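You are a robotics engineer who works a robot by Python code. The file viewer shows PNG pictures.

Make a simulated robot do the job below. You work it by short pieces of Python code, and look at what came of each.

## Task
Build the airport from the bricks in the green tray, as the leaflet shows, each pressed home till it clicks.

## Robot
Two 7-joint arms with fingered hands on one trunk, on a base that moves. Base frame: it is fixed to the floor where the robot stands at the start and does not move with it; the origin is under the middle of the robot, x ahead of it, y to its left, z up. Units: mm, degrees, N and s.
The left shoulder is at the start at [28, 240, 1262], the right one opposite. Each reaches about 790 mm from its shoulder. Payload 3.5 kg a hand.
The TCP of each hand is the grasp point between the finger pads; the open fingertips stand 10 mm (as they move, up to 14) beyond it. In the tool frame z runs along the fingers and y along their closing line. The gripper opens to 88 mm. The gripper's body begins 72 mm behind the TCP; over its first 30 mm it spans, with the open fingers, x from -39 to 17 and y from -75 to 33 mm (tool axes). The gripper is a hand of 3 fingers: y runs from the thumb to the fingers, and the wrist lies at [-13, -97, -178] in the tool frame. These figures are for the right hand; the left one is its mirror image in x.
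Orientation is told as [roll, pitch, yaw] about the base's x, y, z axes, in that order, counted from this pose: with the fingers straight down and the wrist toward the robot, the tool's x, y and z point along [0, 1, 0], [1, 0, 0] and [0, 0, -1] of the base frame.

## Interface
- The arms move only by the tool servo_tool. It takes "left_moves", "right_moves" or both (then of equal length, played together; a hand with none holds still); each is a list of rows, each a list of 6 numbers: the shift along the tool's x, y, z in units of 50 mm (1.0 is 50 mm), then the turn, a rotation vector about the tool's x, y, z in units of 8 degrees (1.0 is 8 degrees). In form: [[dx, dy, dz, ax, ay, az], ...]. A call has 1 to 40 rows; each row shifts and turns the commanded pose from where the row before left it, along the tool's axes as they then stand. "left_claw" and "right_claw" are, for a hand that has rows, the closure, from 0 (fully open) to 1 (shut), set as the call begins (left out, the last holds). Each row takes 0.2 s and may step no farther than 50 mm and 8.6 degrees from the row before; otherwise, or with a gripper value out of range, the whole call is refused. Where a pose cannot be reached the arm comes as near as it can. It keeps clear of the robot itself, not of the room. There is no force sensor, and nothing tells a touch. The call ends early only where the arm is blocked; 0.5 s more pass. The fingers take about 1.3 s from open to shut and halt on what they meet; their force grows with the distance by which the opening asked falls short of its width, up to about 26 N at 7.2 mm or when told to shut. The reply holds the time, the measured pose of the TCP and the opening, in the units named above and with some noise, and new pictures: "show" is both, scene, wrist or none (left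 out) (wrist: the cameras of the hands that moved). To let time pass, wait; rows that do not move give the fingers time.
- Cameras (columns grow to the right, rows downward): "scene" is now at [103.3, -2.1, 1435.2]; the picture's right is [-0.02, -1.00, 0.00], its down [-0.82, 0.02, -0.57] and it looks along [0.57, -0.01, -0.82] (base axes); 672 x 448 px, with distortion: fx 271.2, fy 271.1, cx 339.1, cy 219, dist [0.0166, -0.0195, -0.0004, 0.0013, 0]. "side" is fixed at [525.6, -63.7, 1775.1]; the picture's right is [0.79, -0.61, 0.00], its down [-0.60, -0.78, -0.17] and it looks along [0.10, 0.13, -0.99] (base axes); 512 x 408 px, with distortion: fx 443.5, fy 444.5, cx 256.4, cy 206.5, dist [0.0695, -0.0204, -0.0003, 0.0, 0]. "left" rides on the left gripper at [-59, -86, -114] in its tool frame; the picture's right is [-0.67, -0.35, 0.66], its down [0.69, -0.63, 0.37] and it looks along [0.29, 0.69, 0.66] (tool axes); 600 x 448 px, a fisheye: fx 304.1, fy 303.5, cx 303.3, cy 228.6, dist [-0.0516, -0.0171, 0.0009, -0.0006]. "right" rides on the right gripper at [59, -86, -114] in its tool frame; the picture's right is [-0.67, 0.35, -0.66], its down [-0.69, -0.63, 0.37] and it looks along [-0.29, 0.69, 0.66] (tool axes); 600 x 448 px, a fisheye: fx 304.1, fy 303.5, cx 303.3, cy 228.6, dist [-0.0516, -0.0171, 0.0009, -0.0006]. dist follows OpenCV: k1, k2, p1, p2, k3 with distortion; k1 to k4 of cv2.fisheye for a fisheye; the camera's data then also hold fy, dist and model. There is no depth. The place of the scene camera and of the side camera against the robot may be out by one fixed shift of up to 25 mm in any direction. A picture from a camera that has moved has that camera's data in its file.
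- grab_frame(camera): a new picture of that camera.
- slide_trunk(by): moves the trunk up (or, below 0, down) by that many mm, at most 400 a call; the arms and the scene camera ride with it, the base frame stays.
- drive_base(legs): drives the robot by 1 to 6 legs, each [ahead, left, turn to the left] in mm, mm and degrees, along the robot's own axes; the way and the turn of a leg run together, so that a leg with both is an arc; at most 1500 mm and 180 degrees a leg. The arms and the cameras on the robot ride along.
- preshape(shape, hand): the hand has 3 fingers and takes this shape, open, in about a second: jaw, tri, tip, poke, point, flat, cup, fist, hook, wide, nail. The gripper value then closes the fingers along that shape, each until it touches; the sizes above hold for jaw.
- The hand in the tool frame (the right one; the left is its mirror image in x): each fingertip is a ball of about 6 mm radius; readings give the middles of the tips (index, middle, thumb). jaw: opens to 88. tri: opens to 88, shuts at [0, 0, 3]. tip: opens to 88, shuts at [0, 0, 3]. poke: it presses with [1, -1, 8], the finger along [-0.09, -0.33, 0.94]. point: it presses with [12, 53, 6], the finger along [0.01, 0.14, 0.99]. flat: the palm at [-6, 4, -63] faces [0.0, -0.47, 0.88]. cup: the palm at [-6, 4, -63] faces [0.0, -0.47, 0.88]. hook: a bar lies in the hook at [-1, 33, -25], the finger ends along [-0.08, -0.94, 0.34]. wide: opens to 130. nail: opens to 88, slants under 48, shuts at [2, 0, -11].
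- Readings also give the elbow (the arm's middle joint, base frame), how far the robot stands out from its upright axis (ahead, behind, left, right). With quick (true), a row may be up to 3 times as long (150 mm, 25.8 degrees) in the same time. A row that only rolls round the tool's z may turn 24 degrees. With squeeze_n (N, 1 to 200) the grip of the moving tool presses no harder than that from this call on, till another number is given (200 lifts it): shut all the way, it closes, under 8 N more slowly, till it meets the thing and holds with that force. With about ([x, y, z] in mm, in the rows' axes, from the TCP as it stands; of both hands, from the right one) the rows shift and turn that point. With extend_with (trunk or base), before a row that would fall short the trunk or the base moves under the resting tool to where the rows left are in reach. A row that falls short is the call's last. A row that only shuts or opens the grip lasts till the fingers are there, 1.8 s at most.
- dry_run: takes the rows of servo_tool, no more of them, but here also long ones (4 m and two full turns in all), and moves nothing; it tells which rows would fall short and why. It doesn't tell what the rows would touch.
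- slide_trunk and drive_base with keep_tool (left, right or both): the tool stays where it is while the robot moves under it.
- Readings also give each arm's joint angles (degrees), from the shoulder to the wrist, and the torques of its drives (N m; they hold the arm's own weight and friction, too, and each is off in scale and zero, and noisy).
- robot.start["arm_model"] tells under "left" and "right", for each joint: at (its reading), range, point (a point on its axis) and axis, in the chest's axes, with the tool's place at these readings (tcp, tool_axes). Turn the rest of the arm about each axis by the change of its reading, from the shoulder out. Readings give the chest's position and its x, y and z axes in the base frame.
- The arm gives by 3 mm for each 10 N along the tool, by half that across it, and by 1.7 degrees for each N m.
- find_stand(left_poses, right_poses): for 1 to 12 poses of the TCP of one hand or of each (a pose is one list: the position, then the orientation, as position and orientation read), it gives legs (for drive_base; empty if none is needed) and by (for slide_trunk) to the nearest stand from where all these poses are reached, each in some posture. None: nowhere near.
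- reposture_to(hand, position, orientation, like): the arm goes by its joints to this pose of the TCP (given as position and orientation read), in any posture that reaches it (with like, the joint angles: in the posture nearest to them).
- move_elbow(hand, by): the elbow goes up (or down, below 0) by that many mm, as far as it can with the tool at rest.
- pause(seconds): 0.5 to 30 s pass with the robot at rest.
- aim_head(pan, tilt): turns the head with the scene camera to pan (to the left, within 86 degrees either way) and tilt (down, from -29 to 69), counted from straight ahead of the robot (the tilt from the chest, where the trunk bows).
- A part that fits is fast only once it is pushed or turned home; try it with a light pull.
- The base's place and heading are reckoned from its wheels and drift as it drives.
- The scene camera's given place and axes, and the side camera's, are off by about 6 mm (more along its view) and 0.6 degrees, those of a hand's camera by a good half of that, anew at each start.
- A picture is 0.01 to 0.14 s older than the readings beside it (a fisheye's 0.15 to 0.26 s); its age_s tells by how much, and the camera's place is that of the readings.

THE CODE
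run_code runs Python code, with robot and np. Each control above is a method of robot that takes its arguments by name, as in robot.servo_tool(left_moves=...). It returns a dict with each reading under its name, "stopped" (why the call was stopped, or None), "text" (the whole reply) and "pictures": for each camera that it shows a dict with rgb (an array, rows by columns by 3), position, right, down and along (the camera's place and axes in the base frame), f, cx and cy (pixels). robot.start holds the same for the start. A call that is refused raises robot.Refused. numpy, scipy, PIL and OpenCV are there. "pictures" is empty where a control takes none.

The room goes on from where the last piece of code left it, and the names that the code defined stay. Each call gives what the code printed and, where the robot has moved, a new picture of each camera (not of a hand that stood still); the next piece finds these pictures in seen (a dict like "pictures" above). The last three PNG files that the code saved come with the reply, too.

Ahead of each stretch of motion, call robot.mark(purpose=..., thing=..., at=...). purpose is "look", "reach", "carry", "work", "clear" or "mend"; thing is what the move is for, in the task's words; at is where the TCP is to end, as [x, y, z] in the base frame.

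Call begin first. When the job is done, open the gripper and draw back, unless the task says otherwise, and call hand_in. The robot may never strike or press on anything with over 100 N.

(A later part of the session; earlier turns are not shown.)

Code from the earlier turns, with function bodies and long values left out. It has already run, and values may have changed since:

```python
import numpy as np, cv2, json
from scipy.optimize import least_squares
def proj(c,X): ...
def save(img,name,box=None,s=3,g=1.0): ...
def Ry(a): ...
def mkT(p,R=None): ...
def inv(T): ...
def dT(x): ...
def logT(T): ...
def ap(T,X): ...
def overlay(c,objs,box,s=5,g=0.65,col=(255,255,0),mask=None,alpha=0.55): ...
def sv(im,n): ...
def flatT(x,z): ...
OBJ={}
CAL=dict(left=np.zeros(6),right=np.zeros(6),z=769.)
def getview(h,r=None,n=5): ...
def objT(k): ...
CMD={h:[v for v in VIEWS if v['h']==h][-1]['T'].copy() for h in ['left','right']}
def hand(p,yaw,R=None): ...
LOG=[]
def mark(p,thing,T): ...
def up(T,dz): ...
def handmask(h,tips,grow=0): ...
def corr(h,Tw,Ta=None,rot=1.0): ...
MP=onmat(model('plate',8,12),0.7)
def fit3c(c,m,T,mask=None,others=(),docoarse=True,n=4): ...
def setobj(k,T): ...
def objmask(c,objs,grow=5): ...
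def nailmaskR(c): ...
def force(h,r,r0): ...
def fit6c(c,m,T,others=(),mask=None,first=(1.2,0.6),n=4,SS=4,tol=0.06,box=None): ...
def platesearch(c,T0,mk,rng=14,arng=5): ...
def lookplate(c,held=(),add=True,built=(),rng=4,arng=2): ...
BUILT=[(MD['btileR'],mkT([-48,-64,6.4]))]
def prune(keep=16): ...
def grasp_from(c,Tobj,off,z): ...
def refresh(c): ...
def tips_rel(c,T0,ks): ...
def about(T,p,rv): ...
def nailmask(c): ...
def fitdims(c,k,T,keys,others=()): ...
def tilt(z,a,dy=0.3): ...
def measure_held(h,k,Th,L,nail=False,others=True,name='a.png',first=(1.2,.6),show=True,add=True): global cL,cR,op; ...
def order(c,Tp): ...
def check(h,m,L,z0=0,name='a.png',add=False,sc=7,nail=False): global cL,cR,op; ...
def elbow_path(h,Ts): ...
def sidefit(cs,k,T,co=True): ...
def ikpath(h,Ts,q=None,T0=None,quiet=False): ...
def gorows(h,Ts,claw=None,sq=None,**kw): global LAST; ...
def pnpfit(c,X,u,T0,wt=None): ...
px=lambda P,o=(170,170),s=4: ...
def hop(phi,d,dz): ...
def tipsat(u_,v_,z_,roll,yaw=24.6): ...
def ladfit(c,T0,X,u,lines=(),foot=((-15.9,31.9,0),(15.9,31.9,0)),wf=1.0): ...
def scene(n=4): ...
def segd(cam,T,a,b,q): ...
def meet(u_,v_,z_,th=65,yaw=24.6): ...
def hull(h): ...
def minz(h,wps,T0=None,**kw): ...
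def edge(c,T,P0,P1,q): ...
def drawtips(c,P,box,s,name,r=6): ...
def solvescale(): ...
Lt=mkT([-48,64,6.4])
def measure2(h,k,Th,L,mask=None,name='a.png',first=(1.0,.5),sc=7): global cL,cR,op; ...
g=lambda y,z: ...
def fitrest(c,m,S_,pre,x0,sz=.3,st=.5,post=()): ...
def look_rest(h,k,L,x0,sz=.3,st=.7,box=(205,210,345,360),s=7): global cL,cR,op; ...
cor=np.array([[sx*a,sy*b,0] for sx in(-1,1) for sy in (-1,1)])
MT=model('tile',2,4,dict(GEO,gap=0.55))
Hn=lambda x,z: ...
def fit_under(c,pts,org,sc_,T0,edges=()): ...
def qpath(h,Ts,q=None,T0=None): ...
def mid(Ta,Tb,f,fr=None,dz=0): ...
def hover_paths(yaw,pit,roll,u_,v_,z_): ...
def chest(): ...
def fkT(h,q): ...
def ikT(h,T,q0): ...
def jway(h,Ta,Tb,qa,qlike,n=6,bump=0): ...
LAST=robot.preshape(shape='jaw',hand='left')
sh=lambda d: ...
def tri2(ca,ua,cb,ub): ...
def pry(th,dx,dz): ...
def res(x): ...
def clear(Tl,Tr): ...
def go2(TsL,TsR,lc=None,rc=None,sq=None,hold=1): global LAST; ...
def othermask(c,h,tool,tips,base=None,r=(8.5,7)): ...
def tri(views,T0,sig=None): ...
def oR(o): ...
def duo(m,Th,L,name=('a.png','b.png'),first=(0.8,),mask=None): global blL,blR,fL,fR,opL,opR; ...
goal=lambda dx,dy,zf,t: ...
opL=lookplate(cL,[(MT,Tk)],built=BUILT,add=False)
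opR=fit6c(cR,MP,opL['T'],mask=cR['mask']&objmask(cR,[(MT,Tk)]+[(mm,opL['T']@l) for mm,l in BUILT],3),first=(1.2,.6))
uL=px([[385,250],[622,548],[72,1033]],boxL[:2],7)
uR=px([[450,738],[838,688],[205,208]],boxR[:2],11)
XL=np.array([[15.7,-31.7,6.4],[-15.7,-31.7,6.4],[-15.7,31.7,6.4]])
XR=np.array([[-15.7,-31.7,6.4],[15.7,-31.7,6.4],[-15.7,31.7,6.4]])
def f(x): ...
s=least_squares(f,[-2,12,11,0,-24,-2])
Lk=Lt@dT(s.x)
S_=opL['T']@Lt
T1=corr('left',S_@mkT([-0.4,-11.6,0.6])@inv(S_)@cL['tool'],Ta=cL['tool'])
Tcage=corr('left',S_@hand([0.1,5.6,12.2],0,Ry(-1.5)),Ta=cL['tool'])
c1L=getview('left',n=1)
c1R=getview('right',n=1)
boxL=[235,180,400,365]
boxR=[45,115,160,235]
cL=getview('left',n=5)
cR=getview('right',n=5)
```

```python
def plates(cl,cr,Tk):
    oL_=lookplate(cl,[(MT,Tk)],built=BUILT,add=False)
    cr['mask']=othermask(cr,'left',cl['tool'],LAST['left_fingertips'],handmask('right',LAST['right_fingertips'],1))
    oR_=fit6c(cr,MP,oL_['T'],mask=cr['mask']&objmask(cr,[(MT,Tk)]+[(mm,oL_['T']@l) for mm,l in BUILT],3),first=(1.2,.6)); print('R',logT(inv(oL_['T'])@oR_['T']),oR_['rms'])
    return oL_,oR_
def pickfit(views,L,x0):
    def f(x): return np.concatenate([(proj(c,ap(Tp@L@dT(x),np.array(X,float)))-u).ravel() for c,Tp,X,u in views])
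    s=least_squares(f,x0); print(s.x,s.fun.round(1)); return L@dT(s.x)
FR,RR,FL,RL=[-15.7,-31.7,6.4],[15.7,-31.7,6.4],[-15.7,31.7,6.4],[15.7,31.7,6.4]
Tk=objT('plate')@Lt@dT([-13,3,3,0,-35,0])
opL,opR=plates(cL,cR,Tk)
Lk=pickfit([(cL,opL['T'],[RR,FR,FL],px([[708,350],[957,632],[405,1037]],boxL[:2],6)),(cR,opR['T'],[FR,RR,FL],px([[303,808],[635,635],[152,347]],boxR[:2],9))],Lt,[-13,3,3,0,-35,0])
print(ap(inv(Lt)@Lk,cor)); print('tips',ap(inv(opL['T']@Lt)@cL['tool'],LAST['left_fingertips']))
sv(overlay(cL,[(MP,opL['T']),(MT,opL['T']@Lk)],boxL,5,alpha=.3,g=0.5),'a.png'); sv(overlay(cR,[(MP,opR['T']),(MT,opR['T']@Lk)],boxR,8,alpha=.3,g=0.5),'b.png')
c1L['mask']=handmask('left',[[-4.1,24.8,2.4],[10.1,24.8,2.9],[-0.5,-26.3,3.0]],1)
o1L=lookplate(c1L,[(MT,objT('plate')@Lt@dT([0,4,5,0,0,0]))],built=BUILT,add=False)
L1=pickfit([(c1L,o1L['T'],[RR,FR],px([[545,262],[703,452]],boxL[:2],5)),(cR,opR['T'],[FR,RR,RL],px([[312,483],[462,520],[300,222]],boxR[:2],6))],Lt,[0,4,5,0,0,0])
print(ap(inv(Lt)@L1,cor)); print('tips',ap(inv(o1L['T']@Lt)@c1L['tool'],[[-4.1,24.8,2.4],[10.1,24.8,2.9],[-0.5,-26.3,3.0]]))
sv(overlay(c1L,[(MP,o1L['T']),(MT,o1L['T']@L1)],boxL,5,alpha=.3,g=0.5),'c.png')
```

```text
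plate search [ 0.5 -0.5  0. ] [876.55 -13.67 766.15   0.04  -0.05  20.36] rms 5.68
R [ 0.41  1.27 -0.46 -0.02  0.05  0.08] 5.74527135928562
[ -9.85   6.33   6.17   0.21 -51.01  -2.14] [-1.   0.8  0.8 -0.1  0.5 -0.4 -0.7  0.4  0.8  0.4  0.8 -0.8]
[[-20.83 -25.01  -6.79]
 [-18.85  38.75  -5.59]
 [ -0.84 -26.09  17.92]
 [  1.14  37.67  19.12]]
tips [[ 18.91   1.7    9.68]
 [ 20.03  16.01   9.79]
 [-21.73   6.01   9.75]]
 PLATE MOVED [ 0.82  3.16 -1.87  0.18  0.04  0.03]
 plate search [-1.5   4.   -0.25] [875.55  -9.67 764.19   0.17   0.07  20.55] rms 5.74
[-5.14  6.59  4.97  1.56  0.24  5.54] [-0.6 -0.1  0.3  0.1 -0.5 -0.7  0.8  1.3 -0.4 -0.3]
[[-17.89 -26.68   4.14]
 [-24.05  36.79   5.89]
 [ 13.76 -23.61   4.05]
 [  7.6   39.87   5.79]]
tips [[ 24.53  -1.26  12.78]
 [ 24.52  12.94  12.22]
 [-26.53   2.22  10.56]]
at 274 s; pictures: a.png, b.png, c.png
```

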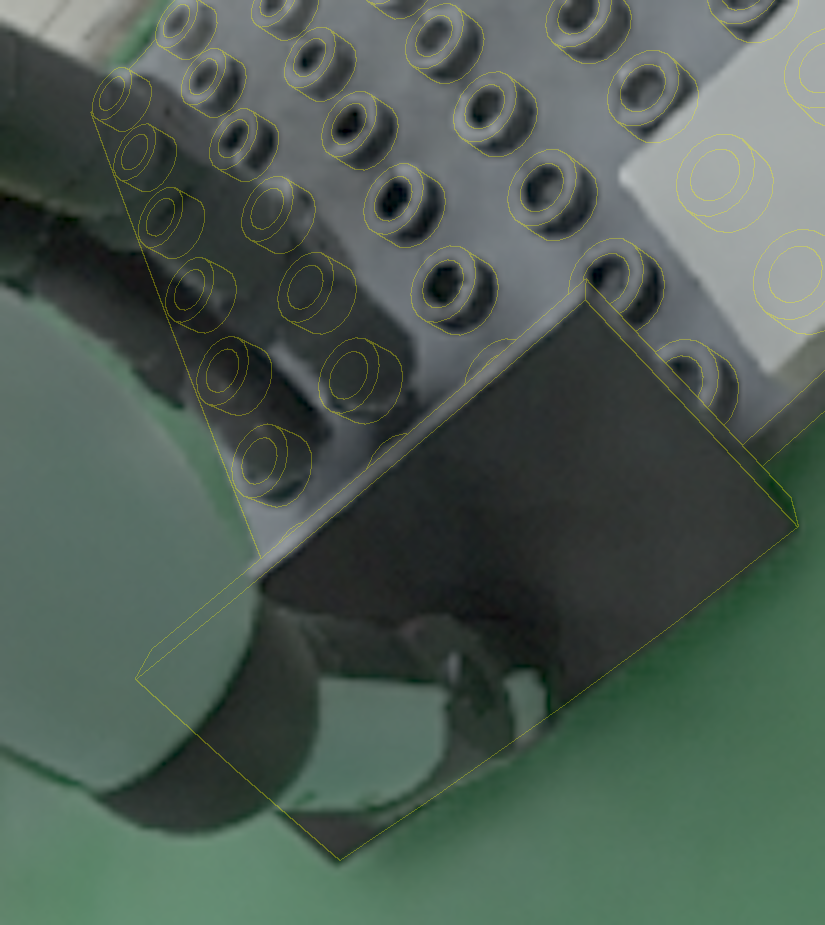

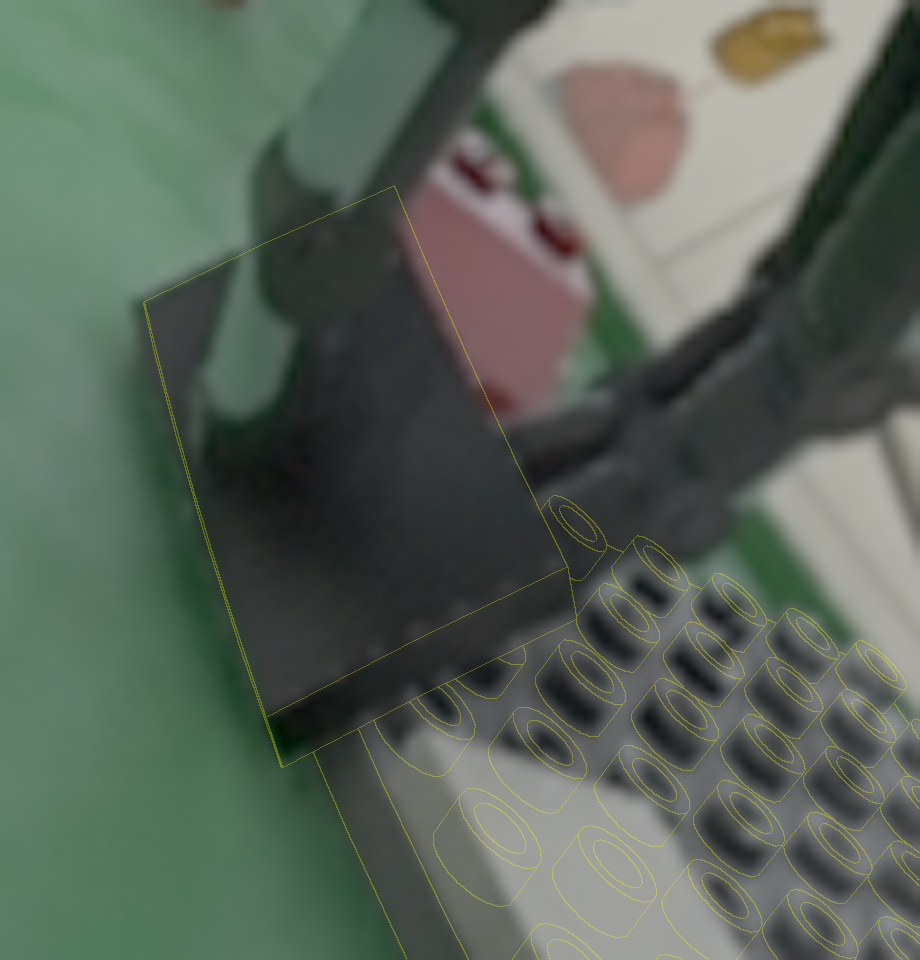

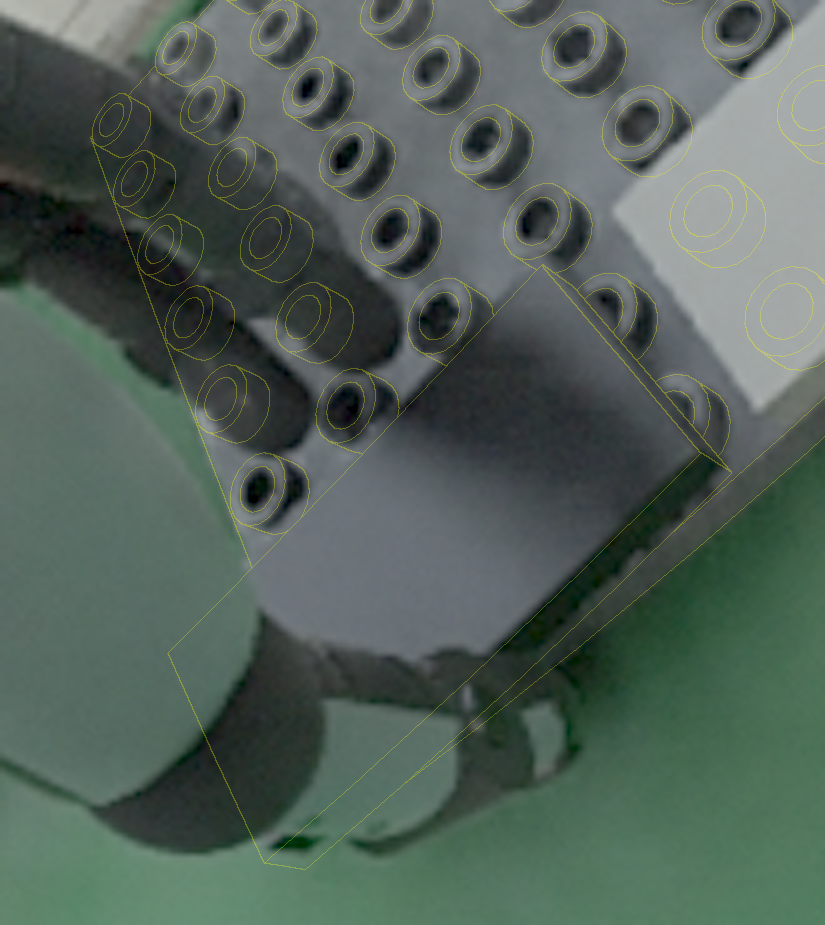

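```python
setobj('plate',flatT(np.array([876.3,-13.2,20.45]),CAL['z'])); print(OBJ['plate'])
for i,(h,T,r) in enumerate(LOG):
    if r[h+'_shape']=='nail':
        tp=np.array(r[h+'_fingertips']); x=logT(inv(objT('plate'))@T@inv(hand([0,0,0],0)))
        print(i,h[0],r['time_s'],'cmd',x[:2].round(0),round(T[2,3],1),x[3:].round(0),'z',r[h+'_position'][2],'w',r[h+'_width'],'idx',tp[0],'th',tp[2])
```

```text
[876.3  -13.2   20.45]
7 r 18.0 cmd [-132. -131.] 783.6 [ 0.  0. 81.] z 786.0 w 42.7 idx [  0.1  28.2 -11.3] th [ -0.2 -26.8 -11.4]
8 r 19.5 cmd [-147. -129.] 758.5 [-0.  0. 81.] z 762.3 w 41.8 idx [  0.5  26.6 -11.1] th [  0.5 -26.3 -10.8]
9 r 20.2 cmd [-147. -129.] 758.5 [-0.  0. 81.] z 761.8 w 31.6 idx [  1.6  20.2 -10.9] th [  1.  -21.7 -10.9]
10 r 21.9 cmd [-147. -129.] 794.5 [-0.  0. 81.] z 796.6 w 0.0 idx [  4.4   3.4 -10.4] th [  1.4  -9.4 -12.5]
11 r 26.0 cmd [-29. -45.] 785.6 [ 3.  5. -5.] z 788.3 w 0.0 idx [  4.4   3.4 -10.4] th [  2.3  -5.  -11.8]
12 r 27.1 cmd [-27. -45.] 777.6 [ 2. -1. -5.] z 780.7 w 0.0 idx [  4.4   3.4 -10.4] th [  2.3  -5.  -11.8]
13 r 28.1 cmd [-27. -45.] 770.1 [ 2. -1. -5.] z 772.7 w 0.0 idx [  4.1   0.8 -12.1] th [  1.1  -5.1 -13.6]
14 r 29.2 cmd [-27. -45.] 771.6 [ 2. -1. -5.] z 775.1 w 34.7 idx [  1.7  22.3 -11.5] th [  1.2 -23.6 -12.1]
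15 r 30.5 cmd [-38. -57.] 796.5 [-0.  0.  4.] z 799.2 w 33.9 idx [  1.7  22.3 -11.5] th [  1.7 -23.7 -11.5]
37 l 71.3 cmd [-101.  232.] 760.5 [ 0. -0. -5.] z 762.7 w 38.6 idx [ -1.1  25.  -10.7] th [  0.4 -25.7 -11. ]
38 l 71.9 cmd [-100.  233.] 758.3 [ 0. -0. -5.] z 761.9 w 39.0 idx [ -1.1  25.  -10.7] th [  0.4 -25.7 -11. ]
39 l 72.6 cmd [-100.  233.] 758.3 [ 0. -0. -5.] z 761.6 w 31.4 idx [ -1.7  20.8 -10.6] th [ -1.2 -21.1 -11.9]
40 l 74.3 cmd [-100.  233.] 794.3 [ 0. -0. -5.] z 794.6 w 24.7 idx [ -1.8  17.2 -10.7] th [ -1.  -20.8 -12.6]
41 l 78.2 cmd [-49.  -0.] 780.9 [-0.  3.  4.] z 781.8 w 24.7 idx [ -1.5  18.2 -10.5] th [ -1.6 -20.5  -9.9]
42 l 79.4 cmd [-49.  -0.] 772.0 [2. 4. 4.] z 773.2 w 25.3 idx [-2.3 19.5 -9.8] th [ -1.6 -20.5  -9.9]
43 l 80.3 cmd [-47.  -2.] 772.1 [2. 4. 3.] z 774.4 w 25.3 idx [-2.3 19.5 -9.8] th [ -1.6 -20.5  -9.9]
44 l 81.1 cmd [-47.  -2.] 773.1 [2. 4. 3.] z 774.0 w 35.4 idx [ -1.6  24.4 -11.4] th [ -0.4 -24.4 -11.5]
45 l 81.8 cmd [-47.  -2.] 773.9 [2. 4. 3.] z 774.5 w 46.1 idx [ -1.1  29.2 -10.9] th [  0.  -30.1 -11.1]
46 l 83.0 cmd [-49.  -2.] 805.3 [ 0. -0.  1.] z 808.0 w 46.1 idx [ -1.1  29.2 -10.9] th [ -0.6 -29.6 -11.2]
50 l 95.4 cmd [-316.  425.] 761.4 [ 0. -0.  1.] z 762.8 w 40.6 idx [ -0.2  26.  -10.6] th [  0.2 -26.5 -11.3]
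51 l 95.7 cmd [-317.  424.] 758.4 [ 0. -0.  1.] z 760.7 w 40.7 idx [ -2.2  26.  -10.9] th [  0.9 -25.4 -12.3]
52 l 96.4 cmd [-317.  424.] 758.4 [ 0. -0.  1.] z 760.9 w 31.8 idx [ -1.1  19.9 -11.1] th [ -1.4 -21.8 -12.3]
53 l 98.1 cmd [-317.  424.] 800.4 [ 0. -0.  1.] z 799.7 w 25.6 idx [ -1.9  17.2 -10.7] th [ -1.  -21.3 -12.4]
54 l 102.7 cmd [-48.  77.] 780.4 [-2. -0.  4.] z 781.8 w 26.5 idx [ -1.4  19.5 -10.5] th [ -1.2 -20.3 -12.1]
55 l 107.0 cmd [-315.  426.] 774.9 [ 0.  0. -4.] z 774.1 w 39.5 idx [ -0.6  24.9 -11.3] th [  0.  -26.7 -12.4]
56 l 108.2 cmd [-315.  424.] 758.3 [ 0. -0. -4.] z 761.7 w 40.4 idx [ -0.6  26.2 -10.2] th [  0.  -26.7 -12.4]
57 l 108.9 cmd [-315.  424.] 758.3 [ 0. -0. -4.] z 760.5 w 30.8 idx [ -1.   18.9 -11.1] th [ -1.3 -22.5 -12.3]
58 l 110.3 cmd [-315.  424.] 792.3 [ 0. -0. -4.] z 794.5 w 24.4 idx [-2.2 18.  -9.3] th [ -1.3 -19.3 -10.3]
70 l 129.2 cmd [-293.  421.] 759.2 [0. 0. 8.] z 761.2 w 40.4 idx [ -1.   26.  -10.8] th [ -0.2 -27.6 -12.4]
71 l 130.1 cmd [-293.  421.] 759.2 [0. 0. 8.] z 760.5 w 29.1 idx [ -0.8  19.9 -11.4] th [ -1.1 -20.  -12.4]
72 l 131.4 cmd [-293.  421.] 767.2 [0. 0. 8.] z 766.9 w 16.9 idx [ -1.6  13.2 -11.9] th [ -2.1 -14.  -11.5]
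73 l 132.4 cmd [-293.  421.] 767.2 [0. 0. 8.] z 767.0 w 9.5 idx [ -3.    9.4 -11.2] th [ -2.3 -10.9 -11.9]
74 l 134.4 cmd [-294.  419.] 759.0 [0. 0. 6.] z 761.9 w 39.6 idx [ -1.2  26.4 -10.5] th [ -1.  -26.4 -10.9]
75 l 135.1 cmd [-293.  415.] 759.3 [-0.  1.  3.] z 759.9 w 39.5 idx [ -1.2  26.4 -10.5] th [ -0.4 -26.2 -10.9]
76 l 136.0 cmd [-293.  415.] 759.3 [-0.  1.  3.] z 760.7 w 29.9 idx [ -1.5  20.6 -11.4] th [ -1.5 -21.2 -11.8]
77 l 137.1 cmd [-293.  415.] 771.3 [-0.  1.  3.] z 771.1 w 26.8 idx [ -0.8  18.5 -10.5] th [ -0.8 -19.9 -12.1]
78 l 141.5 cmd [-299.  426.] 759.3 [-0.  0. -0.] z 761.2 w 40.5 idx [ -1.   26.1 -10.2] th [ -0.3 -27.  -11.3]
79 l 142.4 cmd [-299.  426.] 759.3 [-0.  0. -0.] z 760.9 w 29.8 idx [ -0.4  20.6 -10.9] th [ -1.2 -22.  -11.6]
80 l 143.9 cmd [-298.  470.] 767.5 [ 9.  0. -0.] z 767.1 w 26.3 idx [ -0.9  18.5 -11.1] th [ -0.3 -19.7 -11.5]
81 l 145.5 cmd [-304.  440.] 758.3 [ 0.  0. 13.] z 761.1 w 39.7 idx [ -0.6  26.3 -11.2] th [ -0.2 -26.3 -12.1]
82 l 147.2 cmd [-304.  440.] 758.3 [ 0.  0. 13.] z 760.3 w 12.6 idx [ -2.8  10.9 -12.7] th [ -2.4 -11.2 -12.1]
83 l 149.1 cmd [-301.  422.] 784.8 [-12.  -1.   7.] z 783.9 w 17.8 idx [ -1.5  15.1 -11.2] th [ -1.9 -15.8 -11.6]
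84 l 152.3 cmd [-301.  451.] 762.4 [-5. -0.  7.] z 762.0 w 7.9 idx [ -2.5   8.6 -10.9] th [ -2.3  -9.8 -12.8]
85 l 154.0 cmd [-295.  409.] 762.4 [-5. -0.  5.] z 762.0 w 9.3 idx [ -2.5  10.2 -11. ] th [ -1.6 -10.2 -12.4]
86 l 156.1 cmd [-301.  423.] 806.1 [-25.  -1.   4.] z 805.6 w 10.2 idx [ -2.1  11.2 -11.3] th [ -1.6 -10.2 -12.4]
87 l 158.4 cmd [-306.  460.] 827.9 [-20.  -1.   5.] z 826.1 w 10.3 idx [ -2.1  11.2 -11.3] th [ -1.6 -10.2 -12.4]
88 l 165.0 cmd [-165.    5.] 984.5 [-23.   0.  18.] z 984.3 w 10.3 idx [ -2.1  11.2 -11.3] th [ -1.6 -10.2 -12.4]
89 l 168.2 cmd [-270.  195.] 771.1 [0. 0. 2.] z 771.9 w 39.7 idx [ -0.8  26.8 -10.5] th [ -0.5 -25.8 -12.3]
90 l 169.2 cmd [-273.  195.] 760.3 [0. 0. 2.] z 761.2 w 40.3 idx [ -0.8  26.8 -10.5] th [ -0.5 -25.8 -12.3]
91 l 170.3 cmd [-273.  195.] 760.3 [0. 0. 2.] z 760.7 w 28.6 idx [ -1.5  17.7 -11.8] th [ -0.6 -21.3 -12. ]
92 l 172.4 cmd [-197.  172.] 760.3 [0. 0. 7.] z 761.4 w 28.4 idx [ -1.   20.7 -10.7] th [ -0.6 -19.8 -11.8]
93 l 173.1 cmd [-197.  172.] 758.2 [0. 0. 7.] z 761.3 w 25.8 idx [ -1.8  17.7 -11.2] th [ -0.6 -19.5 -11.8]
94 l 174.8 cmd [-197.  172.] 758.2 [0. 0. 7.] z 762.0 w 8.9 idx [ -3.6   7.9 -12.6] th [ -2.4 -11.3 -12.3]
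95 l 176.3 cmd [-190.  181.] 758.3 [-0.  0.  7.] z 760.7 w 39.6 idx [ -1.4  26.6 -10.5] th [ -1.  -26.1 -10.7]
96 l 177.5 cmd [-190.  181.] 782.3 [-0.  0.  7.] z 782.9 w 39.4 idx [ -1.7  25.9 -10.1] th [ -0.2 -26.  -11.9]
97 l 179.2 cmd [-170.  196.] 758.3 [0. 0. 2.] z 761.6 w 40.3 idx [ -0.9  26.  -10.4] th [ -0.2 -26.  -11.9]
98 l 180.7 cmd [-170.  196.] 758.3 [0. 0. 2.] z 760.1 w 22.0 idx [ -2.4  16.1 -11.5] th [ -2.3 -16.4 -11.5]
99 l 181.7 cmd [-170.  196.] 767.3 [0. 0. 2.] z 767.9 w 20.8 idx [ -2.2  16.  -10.5] th [ -2.3 -16.4 -11.5]
100 l 187.9 cmd [-176.   54.] 888.4 [-94.  -5.   4.] z 888.7 w 20.8 idx [ -2.2  16.  -10.5] th [ -0.3 -15.6 -11.6]
104 l 194.4 cmd [-181.   98.] 885.1 [-94.  -5.   4.] z 885.8 w 43.4 idx [  0.2  27.8 -11.3] th [ -0.1 -28.5 -11.7]
105 l 198.5 cmd [-375.  387.] 828.6 [  0.   0. -53.] z 828.0 w 43.5 idx [  0.2  27.8 -11.3] th [ -0.1 -28.5 -11.7]
at 274 s; pictures: none, as the robot has not moved
```

```python
for i,(h,T,r) in enumerate(LOG):
    if i>=100 or (15<i<37) or (58<i<70):
        tp=np.array(r[h+'_fingertips']); x=logT(inv(objT('plate'))@T@inv(hand([0,0,0],0)))
        print(i,h[0],r[h+'_shape'],r['time_s'],'cmd',x[:2].round(0),round(T[2,3],1),x[3:].round(0),'z',r[h+'_position'][2],'w',r[h+'_width'],'idx',tp[0],'th',tp[2])
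```

```text
-16.1   3.2]
18 r jaw 35.8 cmd [-38. -58.] 785.3 [-0.  0.  5.] z 789.3 w 29.7 idx [ 4.7 23.   3.1] th [ -0.4 -21.7   1.5]
19 r jaw 36.7 cmd [-38. -58.] 794.8 [-0.  0.  5.] z 795.7 w 35.2 idx [ 5.1 23.3  3.1] th [ -0.3 -24.8   1.5]
20 r jaw 38.6 cmd [-38. -58.] 794.8 [-0.  0.  5.] z 795.5 w 0.0 idx [5.3 3.3 3. ] th [ 0.2 -5.8  2.5]
21 r jaw 40.3 cmd [-48. -66.] 779.4 [-0.  0.  1.] z 782.9 w 0.0 idx [  3.2 -18.8  -9.1] th [ -0.7  21.1 -10.3]
22 r jaw 41.4 cmd [-48. -66.] 797.4 [-0.  0.  1.] z 800.1 w 0.0 idx [  2.5 -15.5  -5.3] th [-0.1 19.6 -8.3]
23 r jaw 47.0 cmd [-48. -66.] 797.4 [-0.  0.  1.] z 800.1 w 1.6 idx [ 4.1 -3.8 -2.3] th [-2.4 15.6 -9.4]
24 r jaw 48.8 cmd [-48. -66.] 797.4 [-0.  0.  1.] z 800.1 w 39.3 idx [ 5.1 25.8  3.2] th [  0.4 -26.5   3.2]
25 r jaw 50.5 cmd [-48. -66.] 797.4 [-0.  0.  1.] z 800.1 w 6.8 idx [5. 8. 4.] th [ 0.2 -6.   0.8]
26 r jaw 51.8 cmd [-52. -67.] 779.6 [-0. -0.  0.] z 786.4 w 7.9 idx [4.7 8.8 3.6] th [  0.1 -10.9   1.7]
27 r jaw 52.6 cmd [-52. -67.] 774.6 [-0. -0.  0.] z 785.8 w 8.0 idx [4.7 8.8 3.6] th [ -0.3 -11.3   2.6]
28 r jaw 57.1 cmd [-52. -67.] 771.1 [-0. -0.  0.] z 785.4 w 8.1 idx [4.7 8.8 3.6] th [ -0.4 -12.2   3.2]
29 r jaw 58.9 cmd [-52. -67.] 810.6 [-0. -0.  0.] z 812.9 w 7.0 idx [5.2 9.2 4.3] th [ -0.3 -11.5   2.2]
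30 l jaw 62.0 cmd [-101.  241.] 776.9 [ 0.  0. -7.] z 777.6 w 39.3 idx [-4.6 26.2  2.7] th [ -0.2 -25.4   1.7]
31 r jaw 62.0 cmd [-279. -137.] 812.4 [ 0.  0. 58.] z 814.9 w 80.4 idx [ 5.3 45.   3.9] th [  0.4 -47.9   2.2]
32 l jaw 63.4 cmd [-101.  241.] 767.6 [ 0.  0. -7.] z 775.6 w 34.4 idx [-4.7 21.6  2.9] th [  0.1 -24.4   1.7]
33 l jaw 64.5 cmd [-101.  241.] 765.7 [ 1. -3. -7.] z 776.1 w 34.9 idx [-4.7 21.6  2.9] th [  0.1 -24.4   1.7]
34 l jaw 65.4 cmd [-101.  241.] 765.7 [ 1. -3. -7.] z 777.1 w 20.7 idx [-5.3 14.8  3.6] th [  0.2 -20.    1.3]
35 l jaw 66.8 cmd [-101.  241.] 774.7 [ 1. -3. -7.] z 777.6 w 39.4 idx [-4.6 25.1  3.5] th [  0.5 -27.2   3.3]
36 l jaw 67.8 cmd [-103.  233.] 802.3 [-0.  0. -6.] z 803.2 w 39.1 idx [-4.6 25.1  3.5] th [  0.5 -27.2   3.3]
59 l jaw 114.3 cmd [-334.  436.] 776.0 [ 0. -0. 23.] z 775.9 w 41.5 idx [-4.8 26.4  2.8] th [  0.3 -27.4   3.8]
60 l jaw 114.7 cmd [-334.  436.] 773.7 [ 0. -0. 23.] z 775.1 w 41.5 idx [-4.8 26.4  2.8] th [  0.3 -27.4   3.8]
61 l jaw 115.4 cmd [-334.  436.] 773.7 [ 0. -0. 23.] z 775.1 w 32.6 idx [-4.9 20.8  2.9] th [  0.  -21.7   1.9]
62 l jaw 117.3 cmd [-379.  399.] 798.6 [ 0. -0. 30.] z 797.5 w 31.3 idx [-4.9 20.8  2.9] th [  0.  -21.7   1.9]
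63 l jaw 119.6 cmd [-334.  435.] 773.8 [ 0. -0. 23.] z 775.6 w 41.8 idx [-5.2 27.2  3. ] th [ -0.3 -28.4   1.8]
64 l jaw 120.5 cmd [-334.  435.] 773.8 [ 0. -0. 23.] z 775.7 w 30.2 idx [-5.1 18.9  2.8] th [ -0.4 -21.1   2. ]
65 l jaw 121.4 cmd [-334.  435.] 786.8 [ 0. -0. 23.] z 786.7 w 25.9 idx [-5.2 18.6  3.6] th [ -0.1 -19.    2. ]
66 l jaw 122.7 cmd [-338.  433.] 774.5 [ 0. -0. 20.] z 775.8 w 42.6 idx [-4.7 27.6  3.5] th [  0.2 -27.9   2. ]
67 l jaw 123.6 cmd [-338.  433.] 774.5 [ 0. -0. 20.] z 775.8 w 33.3 idx [-5.  20.9  3.3] th [  0.1 -22.7   1.7]
68 l jaw 125.1 cmd [-294.  434.] 774.5 [ 0. -0.  9.] z 775.6 w 30.6 idx [-4.9 19.3  2.9] th [  0.2 -21.3   2.4]
69 l jaw 126.4 cmd [-293.  420.] 797.0 [0. 0. 8.] z 798.2 w 38.2 idx [-4.9 24.6  2.4] th [  0.4 -26.5   3.7]
100 l nail 187.9 cmd [-176.   54.] 888.4 [-94.  -5.   4.] z 888.7 w 20.8 idx [ -2.2  16.  -10.5] th [ -0.3 -15.6 -11.6]
101 r jaw 187.9 cmd [-173.   22.] 912.1 [90.  3.  3.] z 915.3 w 50.8 idx [ 5.2 30.6  3.4] th [  0.5 -32.1   3.1]
102 r jaw 189.0 cmd [-177.   59.] 909.8 [90. -0.  5.] z 912.4 w 50.8 idx [ 5.2 30.6  3.4] th [  0.5 -32.1   3.1]
103 r jaw 190.9 cmd [-177.   59.] 909.8 [90. -0.  5.] z 912.0 w 26.8 idx [ 5.  17.9  3. ] th [  1.3 -21.1   1.8]
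104 l nail 194.4 cmd [-181.   98.] 885.1 [-94.  -5.   4.] z 885.8 w 43.4 idx [  0.2  27.8 -11.3] th [ -0.1 -28.5 -11.7]
105 l nail 198.5 cmd [-375.  387.] 828.6 [  0.   0. -53.] z 828.0 w 43.5 idx [  0.2  27.8 -11.3] th [ -0.1 -28.5 -11.7]
106 r jaw 198.5 cmd [-52.  87.] 794.7 [-2. -3.  2.] z 798.0 w 24.8 idx [ 5.  17.9  3. ] th [  0.5 -20.8   3.6]
107 r jaw 199.3 cmd [-51.  87.] 785.7 [-2. -0.  2.] z 787.8 w 24.8 idx [ 5.  17.9  3. ] th [  0.5 -20.8   3.6]
108 r jaw 199.8 cmd [-50.  86.] 784.8 [-2. -0.  3.] z 786.7 w 24.8 idx [ 5.  17.9  3. ] th [  0.5 -20.8   3.6]
109 r jaw 201.6 cmd [-51.  65.] 793.3 [0. 0. 1.] z 798.4 w 36.4 idx [ 5.2 24.8  2.7] th [  0.  -26.1   2.5]
110 r jaw 203.8 cmd [-51.  64.] 769.5 [-0.  0.  1.] z 786.7 w 8.2 idx [4.5 7.  2.9] th [ 0.  -9.2  2.6]
111 r jaw 205.4 cmd [-51.  64.] 783.5 [-0.  0.  1.] z 790.0 w 8.2 idx [5.  9.  2.8] th [ -0.9 -11.2   3.5]
112 r jaw 206.8 cmd [-51.  64.] 796.5 [-0.  0.  1.] z 797.4 w 7.3 idx [5.  9.  2.8] th [ -0.9 -11.2   3.5]
113 r jaw 214.3 cmd [-68.  67.] 806.4 [ -7. -25.  31.] z 809.2 w 7.3 idx [5.2 9.  3.4] th [ -0.9 -11.2   3.5]
114 r jaw 215.9 cmd [-62.  66.] 794.9 [-12.  -7.  45.] z 797.2 w 41.3 idx [ 4.9 26.9  3.7] th [  0.2 -27.9   2.9]
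115 r jaw 216.9 cmd [-65.  64.] 782.7 [-13.  -7.  45.] z 784.5 w 41.3 idx [ 4.9 26.9  3.7] th [  0.2 -27.9   2.9]
116 r jaw 219.2 cmd [-65.  64.] 792.7 [-13.  -7.  45.] z 795.0 w 20.5 idx [ 4.7 17.1  3.4] th [ -0.6 -17.5   2.2]
117 r jaw 221.1 cmd [-70.  54.] 790.8 [  1. -20.  36.] z 793.9 w 40.0 idx [ 5.5 25.8  2.8] th [  0.8 -27.6   2.1]
118 r jaw 222.2 cmd [-66.  55.] 776.2 [  1. -20.  36.] z 783.5 w 40.8 idx [ 5.5 25.8  2.8] th [ -2.1 -26.9   2.3]
119 r jaw 223.0 cmd [-64.  57.] 778.6 [  1. -20.  36.] z 785.6 w 40.8 idx [ 5.5 25.8  2.8] th [ -0.5 -27.3   1.9]
120 r jaw 227.1 cmd [-63.  57.] 777.3 [  1. -20.  36.] z 782.5 w 18.2 idx [ 5.7 13.3  2.7] th [  0.5 -11.9   0.2]
121 r jaw 229.4 cmd [-63.  57.] 791.3 [  1. -20.  36.] z 794.9 w 0.0 idx [4.8 2.6 2.9] th [0.2 1.2 0.7]
122 r jaw 230.5 cmd [-63.  57.] 803.3 [  1. -20.  36.] z 806.0 w 0.0 idx [4.8 2.6 2.9] th [0.2 1.2 0.7]
123 l jaw 235.0 cmd [-96. 129.] 979.4 [-25.   4.   5.] z 979.9 w 51.8 idx [-4.9 32.4  4. ] th [  0.2 -31.7   2. ]
124 r jaw 235.0 cmd [-96.  68.] 948.2 [ 15. -91.  -7.] z 950.2 w 0.0 idx [4.8 2.6 2.9] th [0.  3.1 0.5]
125 l jaw 236.2 cmd [-97. 105.] 935.2 [-30.   6.   2.] z 934.7 w 43.1 idx [-4.8 28.3  4.4] th [ -0.2 -28.2   2.7]
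126 l jaw 237.3 cmd [-98. 105.] 935.2 [-30.   6.   2.] z 935.5 w 27.2 idx [-5.3 19.   3.9] th [ -0.5 -20.7   2.2]
127 l jaw 239.5 cmd [-98.  99.] 941.2 [-30.   6.   2.] z 941.3 w 35.4 idx [-5.3 25.5  4.9] th [ -0.2 -25.6   1.4]
128 l jaw 240.7 cmd [-99.  98.] 940.6 [-30.   4.   3.] z 941.2 w 28.4 idx [-6.3 18.7  3.2] th [ -0.4 -19.4   2.2]
129 r jaw 243.8 cmd [-93.  29.] 970.9 [ 15. -91.  -7.] z 973.5 w 42.6 idx [ 4.5 28.5  2.8] th [ -0.2 -27.4   1.7]
130 l jaw 245.5 cmd [-85.  64.] 960.3 [-20.  18.   4.] z 959.7 w 44.1 idx [-5.1 27.3  3.4] th [  0.8 -29.1   1.6]
131 l jaw 246.4 cmd [-88.  57.] 944.7 [-21.  21.   4.] z 945.0 w 44.1 idx [-5.1 27.3  3.4] th [  0.8 -29.1   1.6]
132 l jaw 247.8 cmd [-89.  57.] 943.6 [-21.  22.   4.] z 944.3 w 26.9 idx [-5.  18.6  2.9] th [  0.3 -19.7   1.8]
133 r jaw 249.0 cmd [-93.  28.] 968.2 [ 10. -81. -10.] z 971.1 w 44.2 idx [ 4.5 28.5  2.8] th [ -0.8 -29.1   2.1]
134 l jaw 252.6 cmd [-51.  56.] 793.9 [ 1. -2. -1.] z 793.4 w 25.7 idx [-5.  18.6  2.9] th [ -1.4 -19.5   2.4]
135 r jaw 252.6 cmd [-45. -89.] 836.1 [ 11. -44.  28.] z 838.8 w 44.2 idx [ 4.5 28.5  2.8] th [ -0.8 -29.1   2.1]
136 l jaw 254.9 cmd [-48.  57.] 783.0 [ 1. -2. -2.] z 783.3 w 21.8 idx [-5.  16.4  2.8] th [ -0.8 -17.7   2.9]
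137 l jaw 256.2 cmd [-47.  57.] 782.9 [-1. -5. -1.] z 783.2 w 27.2 idx [-5.2 19.4  2.6] th [ -0.4 -20.4   2.1]
138 l jaw 262.8 cmd [-48.  50.] 783.2 [-1. -5. -1.] z 784.6 w 27.0 idx [-5.2 19.4  2.6] th [ -0.3 -20.7   3.5]
139 l jaw 269.8 cmd [-48.  39.] 783.8 [-1. -5. -1.] z 785.1 w 27.5 idx [-5.2 19.4  2.6] th [  0.1 -19.9   3.3]
140 l jaw 271.9 cmd [-47.  71.] 783.5 [-0. -2.  0.] z 785.5 w 38.0 idx [-4.1 24.8  2.4] th [ -0.5 -26.3   3. ]
141 l jaw 273.3 cmd [-47.  71.] 783.5 [-0. -2.  0.] z 784.7 w 28.6 idx [-4.4 20.1  3. ] th [  0.1 -20.5   1.8]
at 274 s; pictures: none, as the robot has not moved
```

```python
S_=opL['T']@Lt; Trel=inv(S_)@cL['tool']; th0=ap(Trel,LAST['left_fingertips'][2]); print(th0)
def thp(x,z,p): return corr('left',S_@mkT([x,th0[1],z],Ry(p))@mkT(-th0)@Trel,Ta=cL['tool'])
Ts=[thp(-23.5,9.6,-2.5),thp(-28,8.9,-5),thp(-35,8.1,-6.5),thp(-43,6.9,-7.5),thp(-52,6.2,-7.5),thp(-61,6.2,-7.5),thp(-68,6.2,-7.5),thp(-70,6.2,-7.5)]
mark('mend','left black tile',Ts[-1])
r0=LAST
r=gorows('left',Ts); print(force('left',r,r0))
cL=getview('left',n=3); cR=getview('right',n=3)
save(cL['rgb'],'a.png',[200,120,450,400],4,0.45); save(cR['rgb'],'b.png',[0,60,200,260],5,0.5)
```

```text
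[-21.73   6.01   9.75]
left t 275.5 stop None pos [758.3, 19.3, 782.9] err [-3.14 -0.09  0.36] w 30.0 tips [[-4.3, 20.6, 2.9], [10.0, 21.9, 3.2], [0.3, -21.8, 2.8]] tq [12.49, 4.13, 3.62, 1.63, -0.33, -0.2, -0.05]
[ 5.28 -1.93 -5.89]
at 276 s; pictures: scene, left, side, a.png, b.png
```

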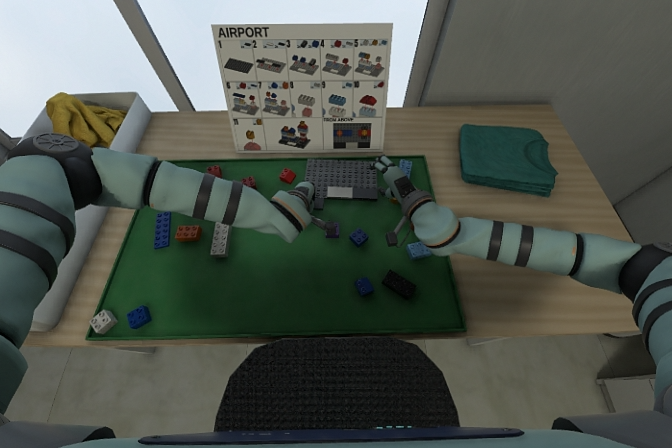

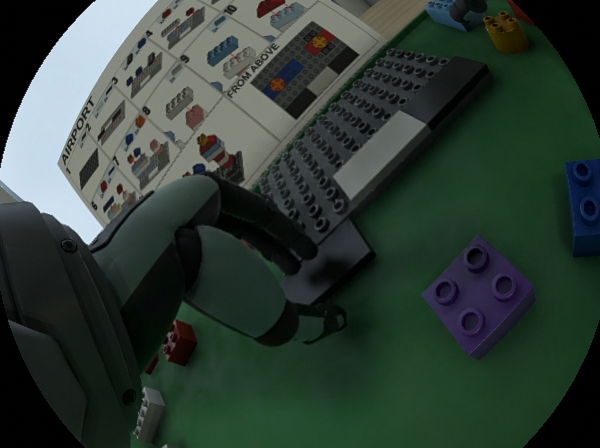

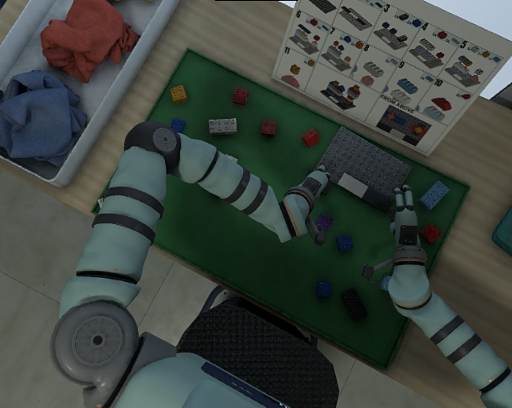

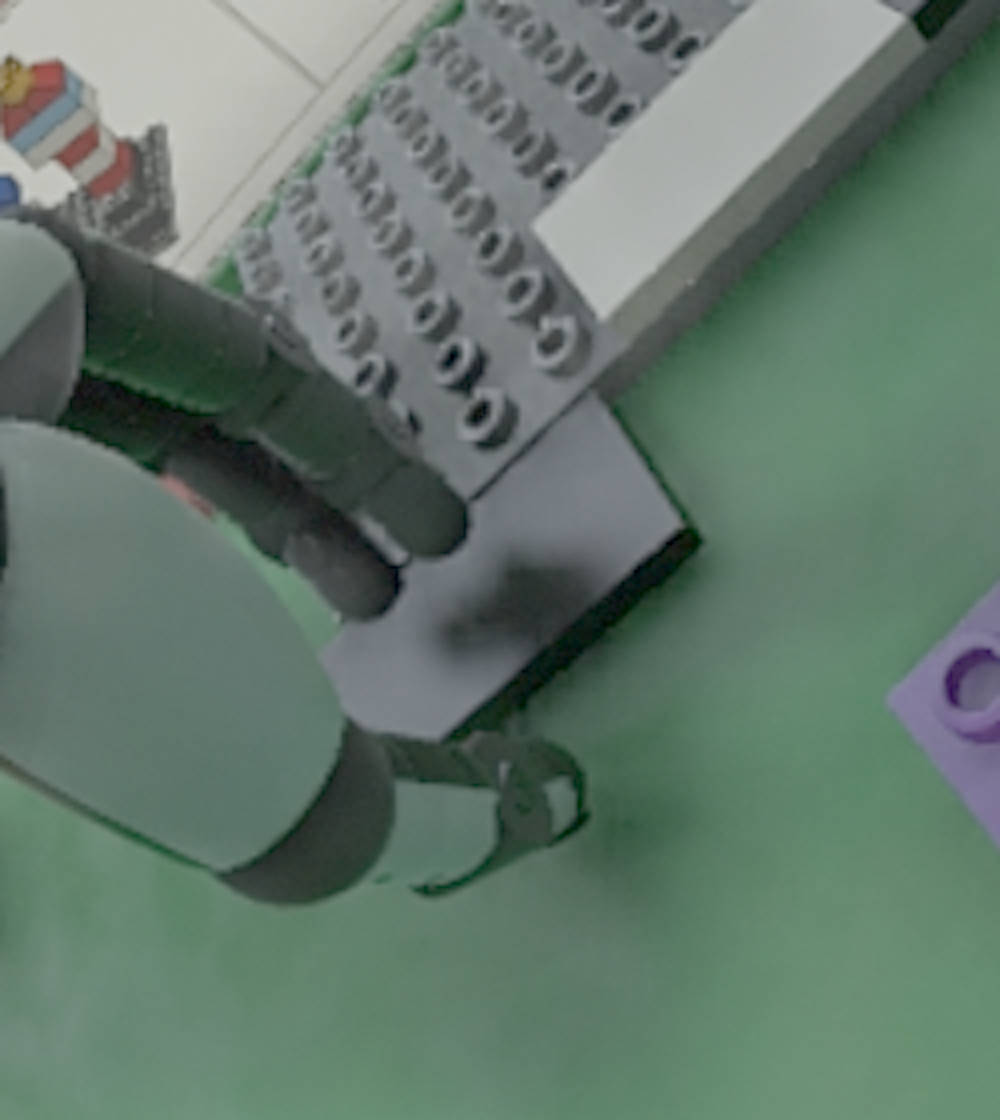

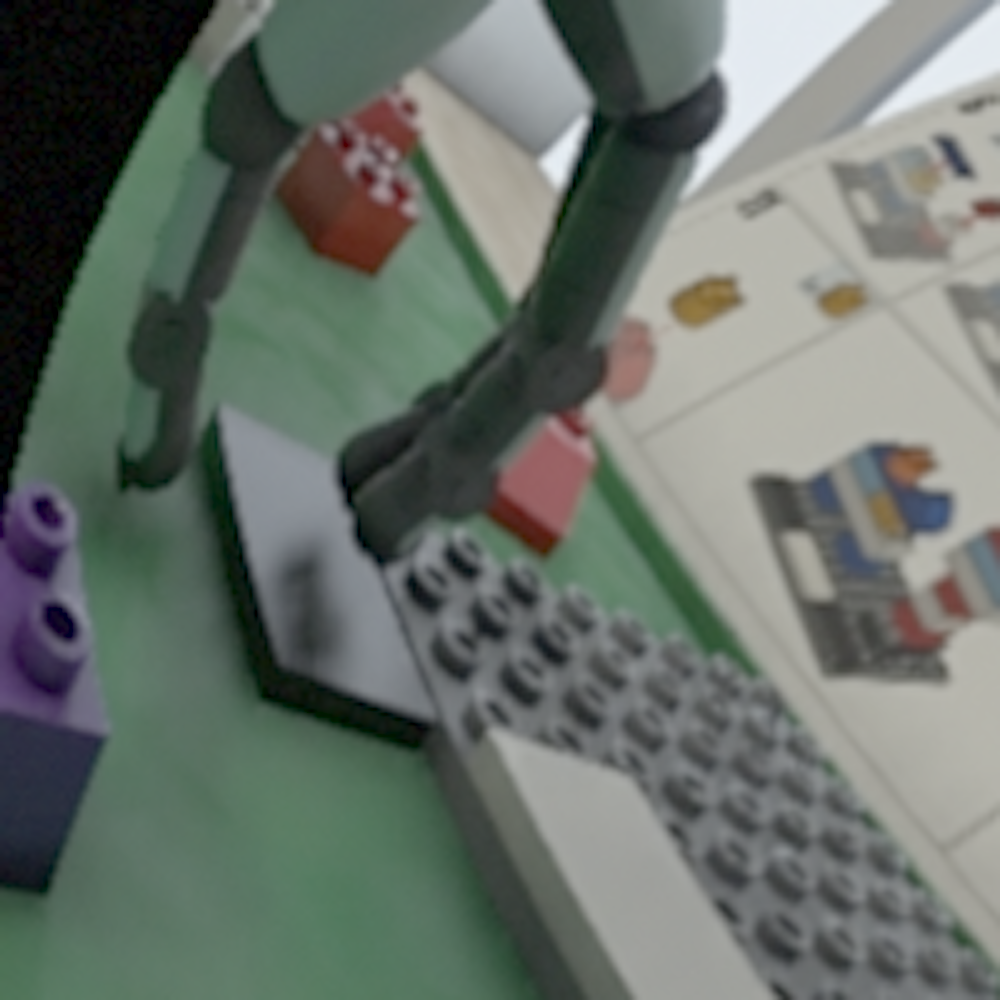

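```python
cL=getview('left',n=6); cL['mask']=handmask('left',LAST['left_fingertips'],2)
T0=objT('plate')@Lt@dT([-32.5,7,-6.4,0,0,0])
opL=lookplate(cL,[(MT,T0)],built=BUILT,add=False); S_=opL['T']@Lt
o=fit3c(cL,MT,S_@dT([-32.5,7,-6.4,0,0,0]),docoarse=True); print(logT(inv(S_)@o['T']),o['rms'])
print('tips',ap(inv(S_)@cL['tool'],LAST['left_fingertips']))
sv(overlay(cL,[(MP,opL['T']),(MT,o['T'])],[230,160,420,380],5,alpha=.3,g=0.5),'a.png')
```

```text
plate search [-3.5   0.5  -0.25] [874.84 -13.8  765.08   0.01   0.11  20.46] rms 5.92
[-33.85   7.2   -6.4    0.     0.     0.23] 5.134248618620446
tips [[-27.41   2.77  10.87]
 [-26.12  17.07  10.66]
 [-69.29   7.19   4.17]]
at 276 s; pictures: a.png
```

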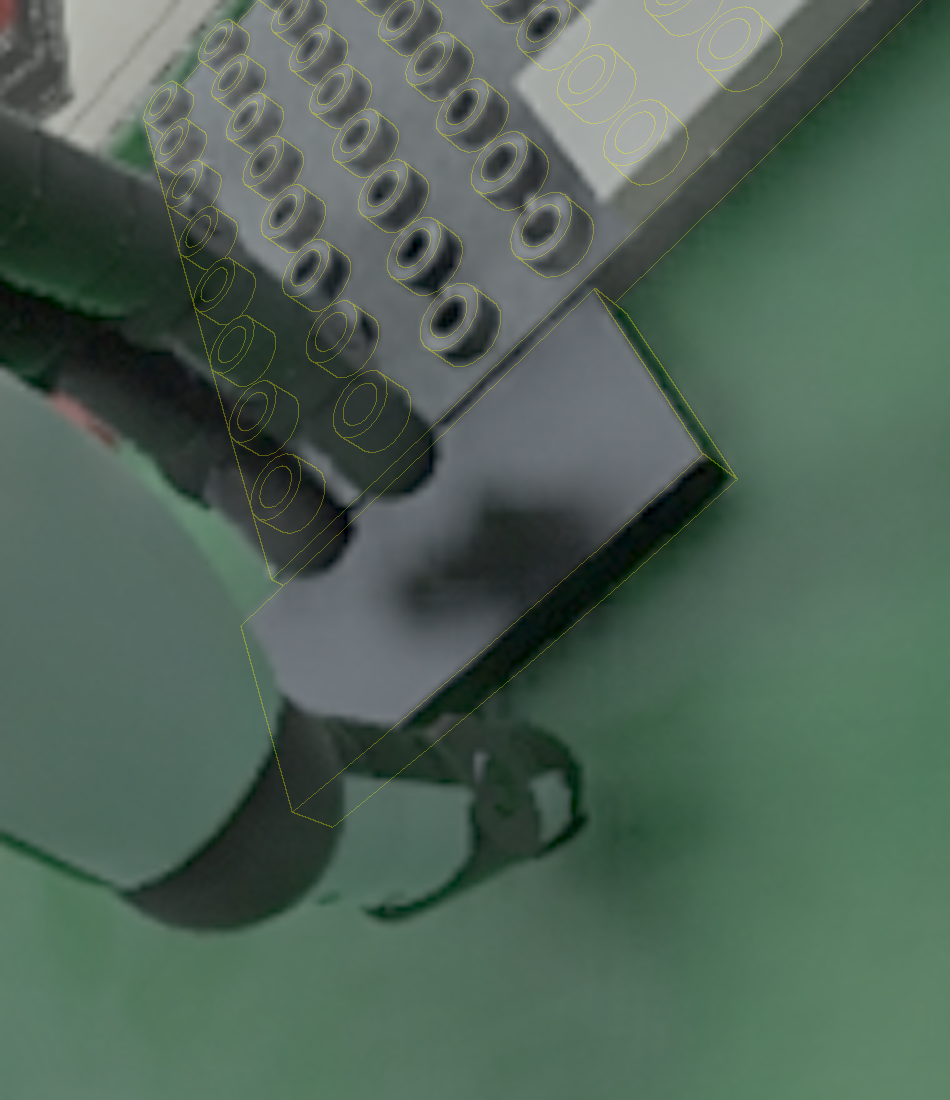

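```python
Trel=inv(S_)@cL['tool']; f0=ap(Trel,LAST['left_fingertips'][:2]).mean(0)
def fp(x,z,p,y=7.2): return corr('left',S_@mkT([x,y,z],Ry(p))@mkT(-f0)@Trel,Ta=cL['tool'])
Ts=[fp(-30,8,6),fp(-33,4,11),fp(-34,2.0,12),fp(-36,2.0,12),fp(-44,2.0,12),fp(-53,2.0,12),fp(-60,2.0,12),fp(-61,2.0,12),fp(-58,10,11),fp(-46,21,10),fp(-40,25,9)]
mark('mend','left black tile',Ts[-1])
r=gorows('left',Ts)
cL=getview('left',n=4)
save(cL['rgb'],'a.png',[200,120,450,400],4,0.45)
```

```text
left t 278.3 stop None pos [751.0, 11.0, 800.0] err [ 0.78 -1.29 -0.16] w 29.9 tips [[-4.9, 21.7, 2.7], [8.7, 23.1, 3.0], [0.3, -21.8, 2.8]] tq [12.53, 4.5, 3.69, 1.69, -0.38, -0.16, 0.02]
at 278 s; pictures: scene, left, side, a.png
```

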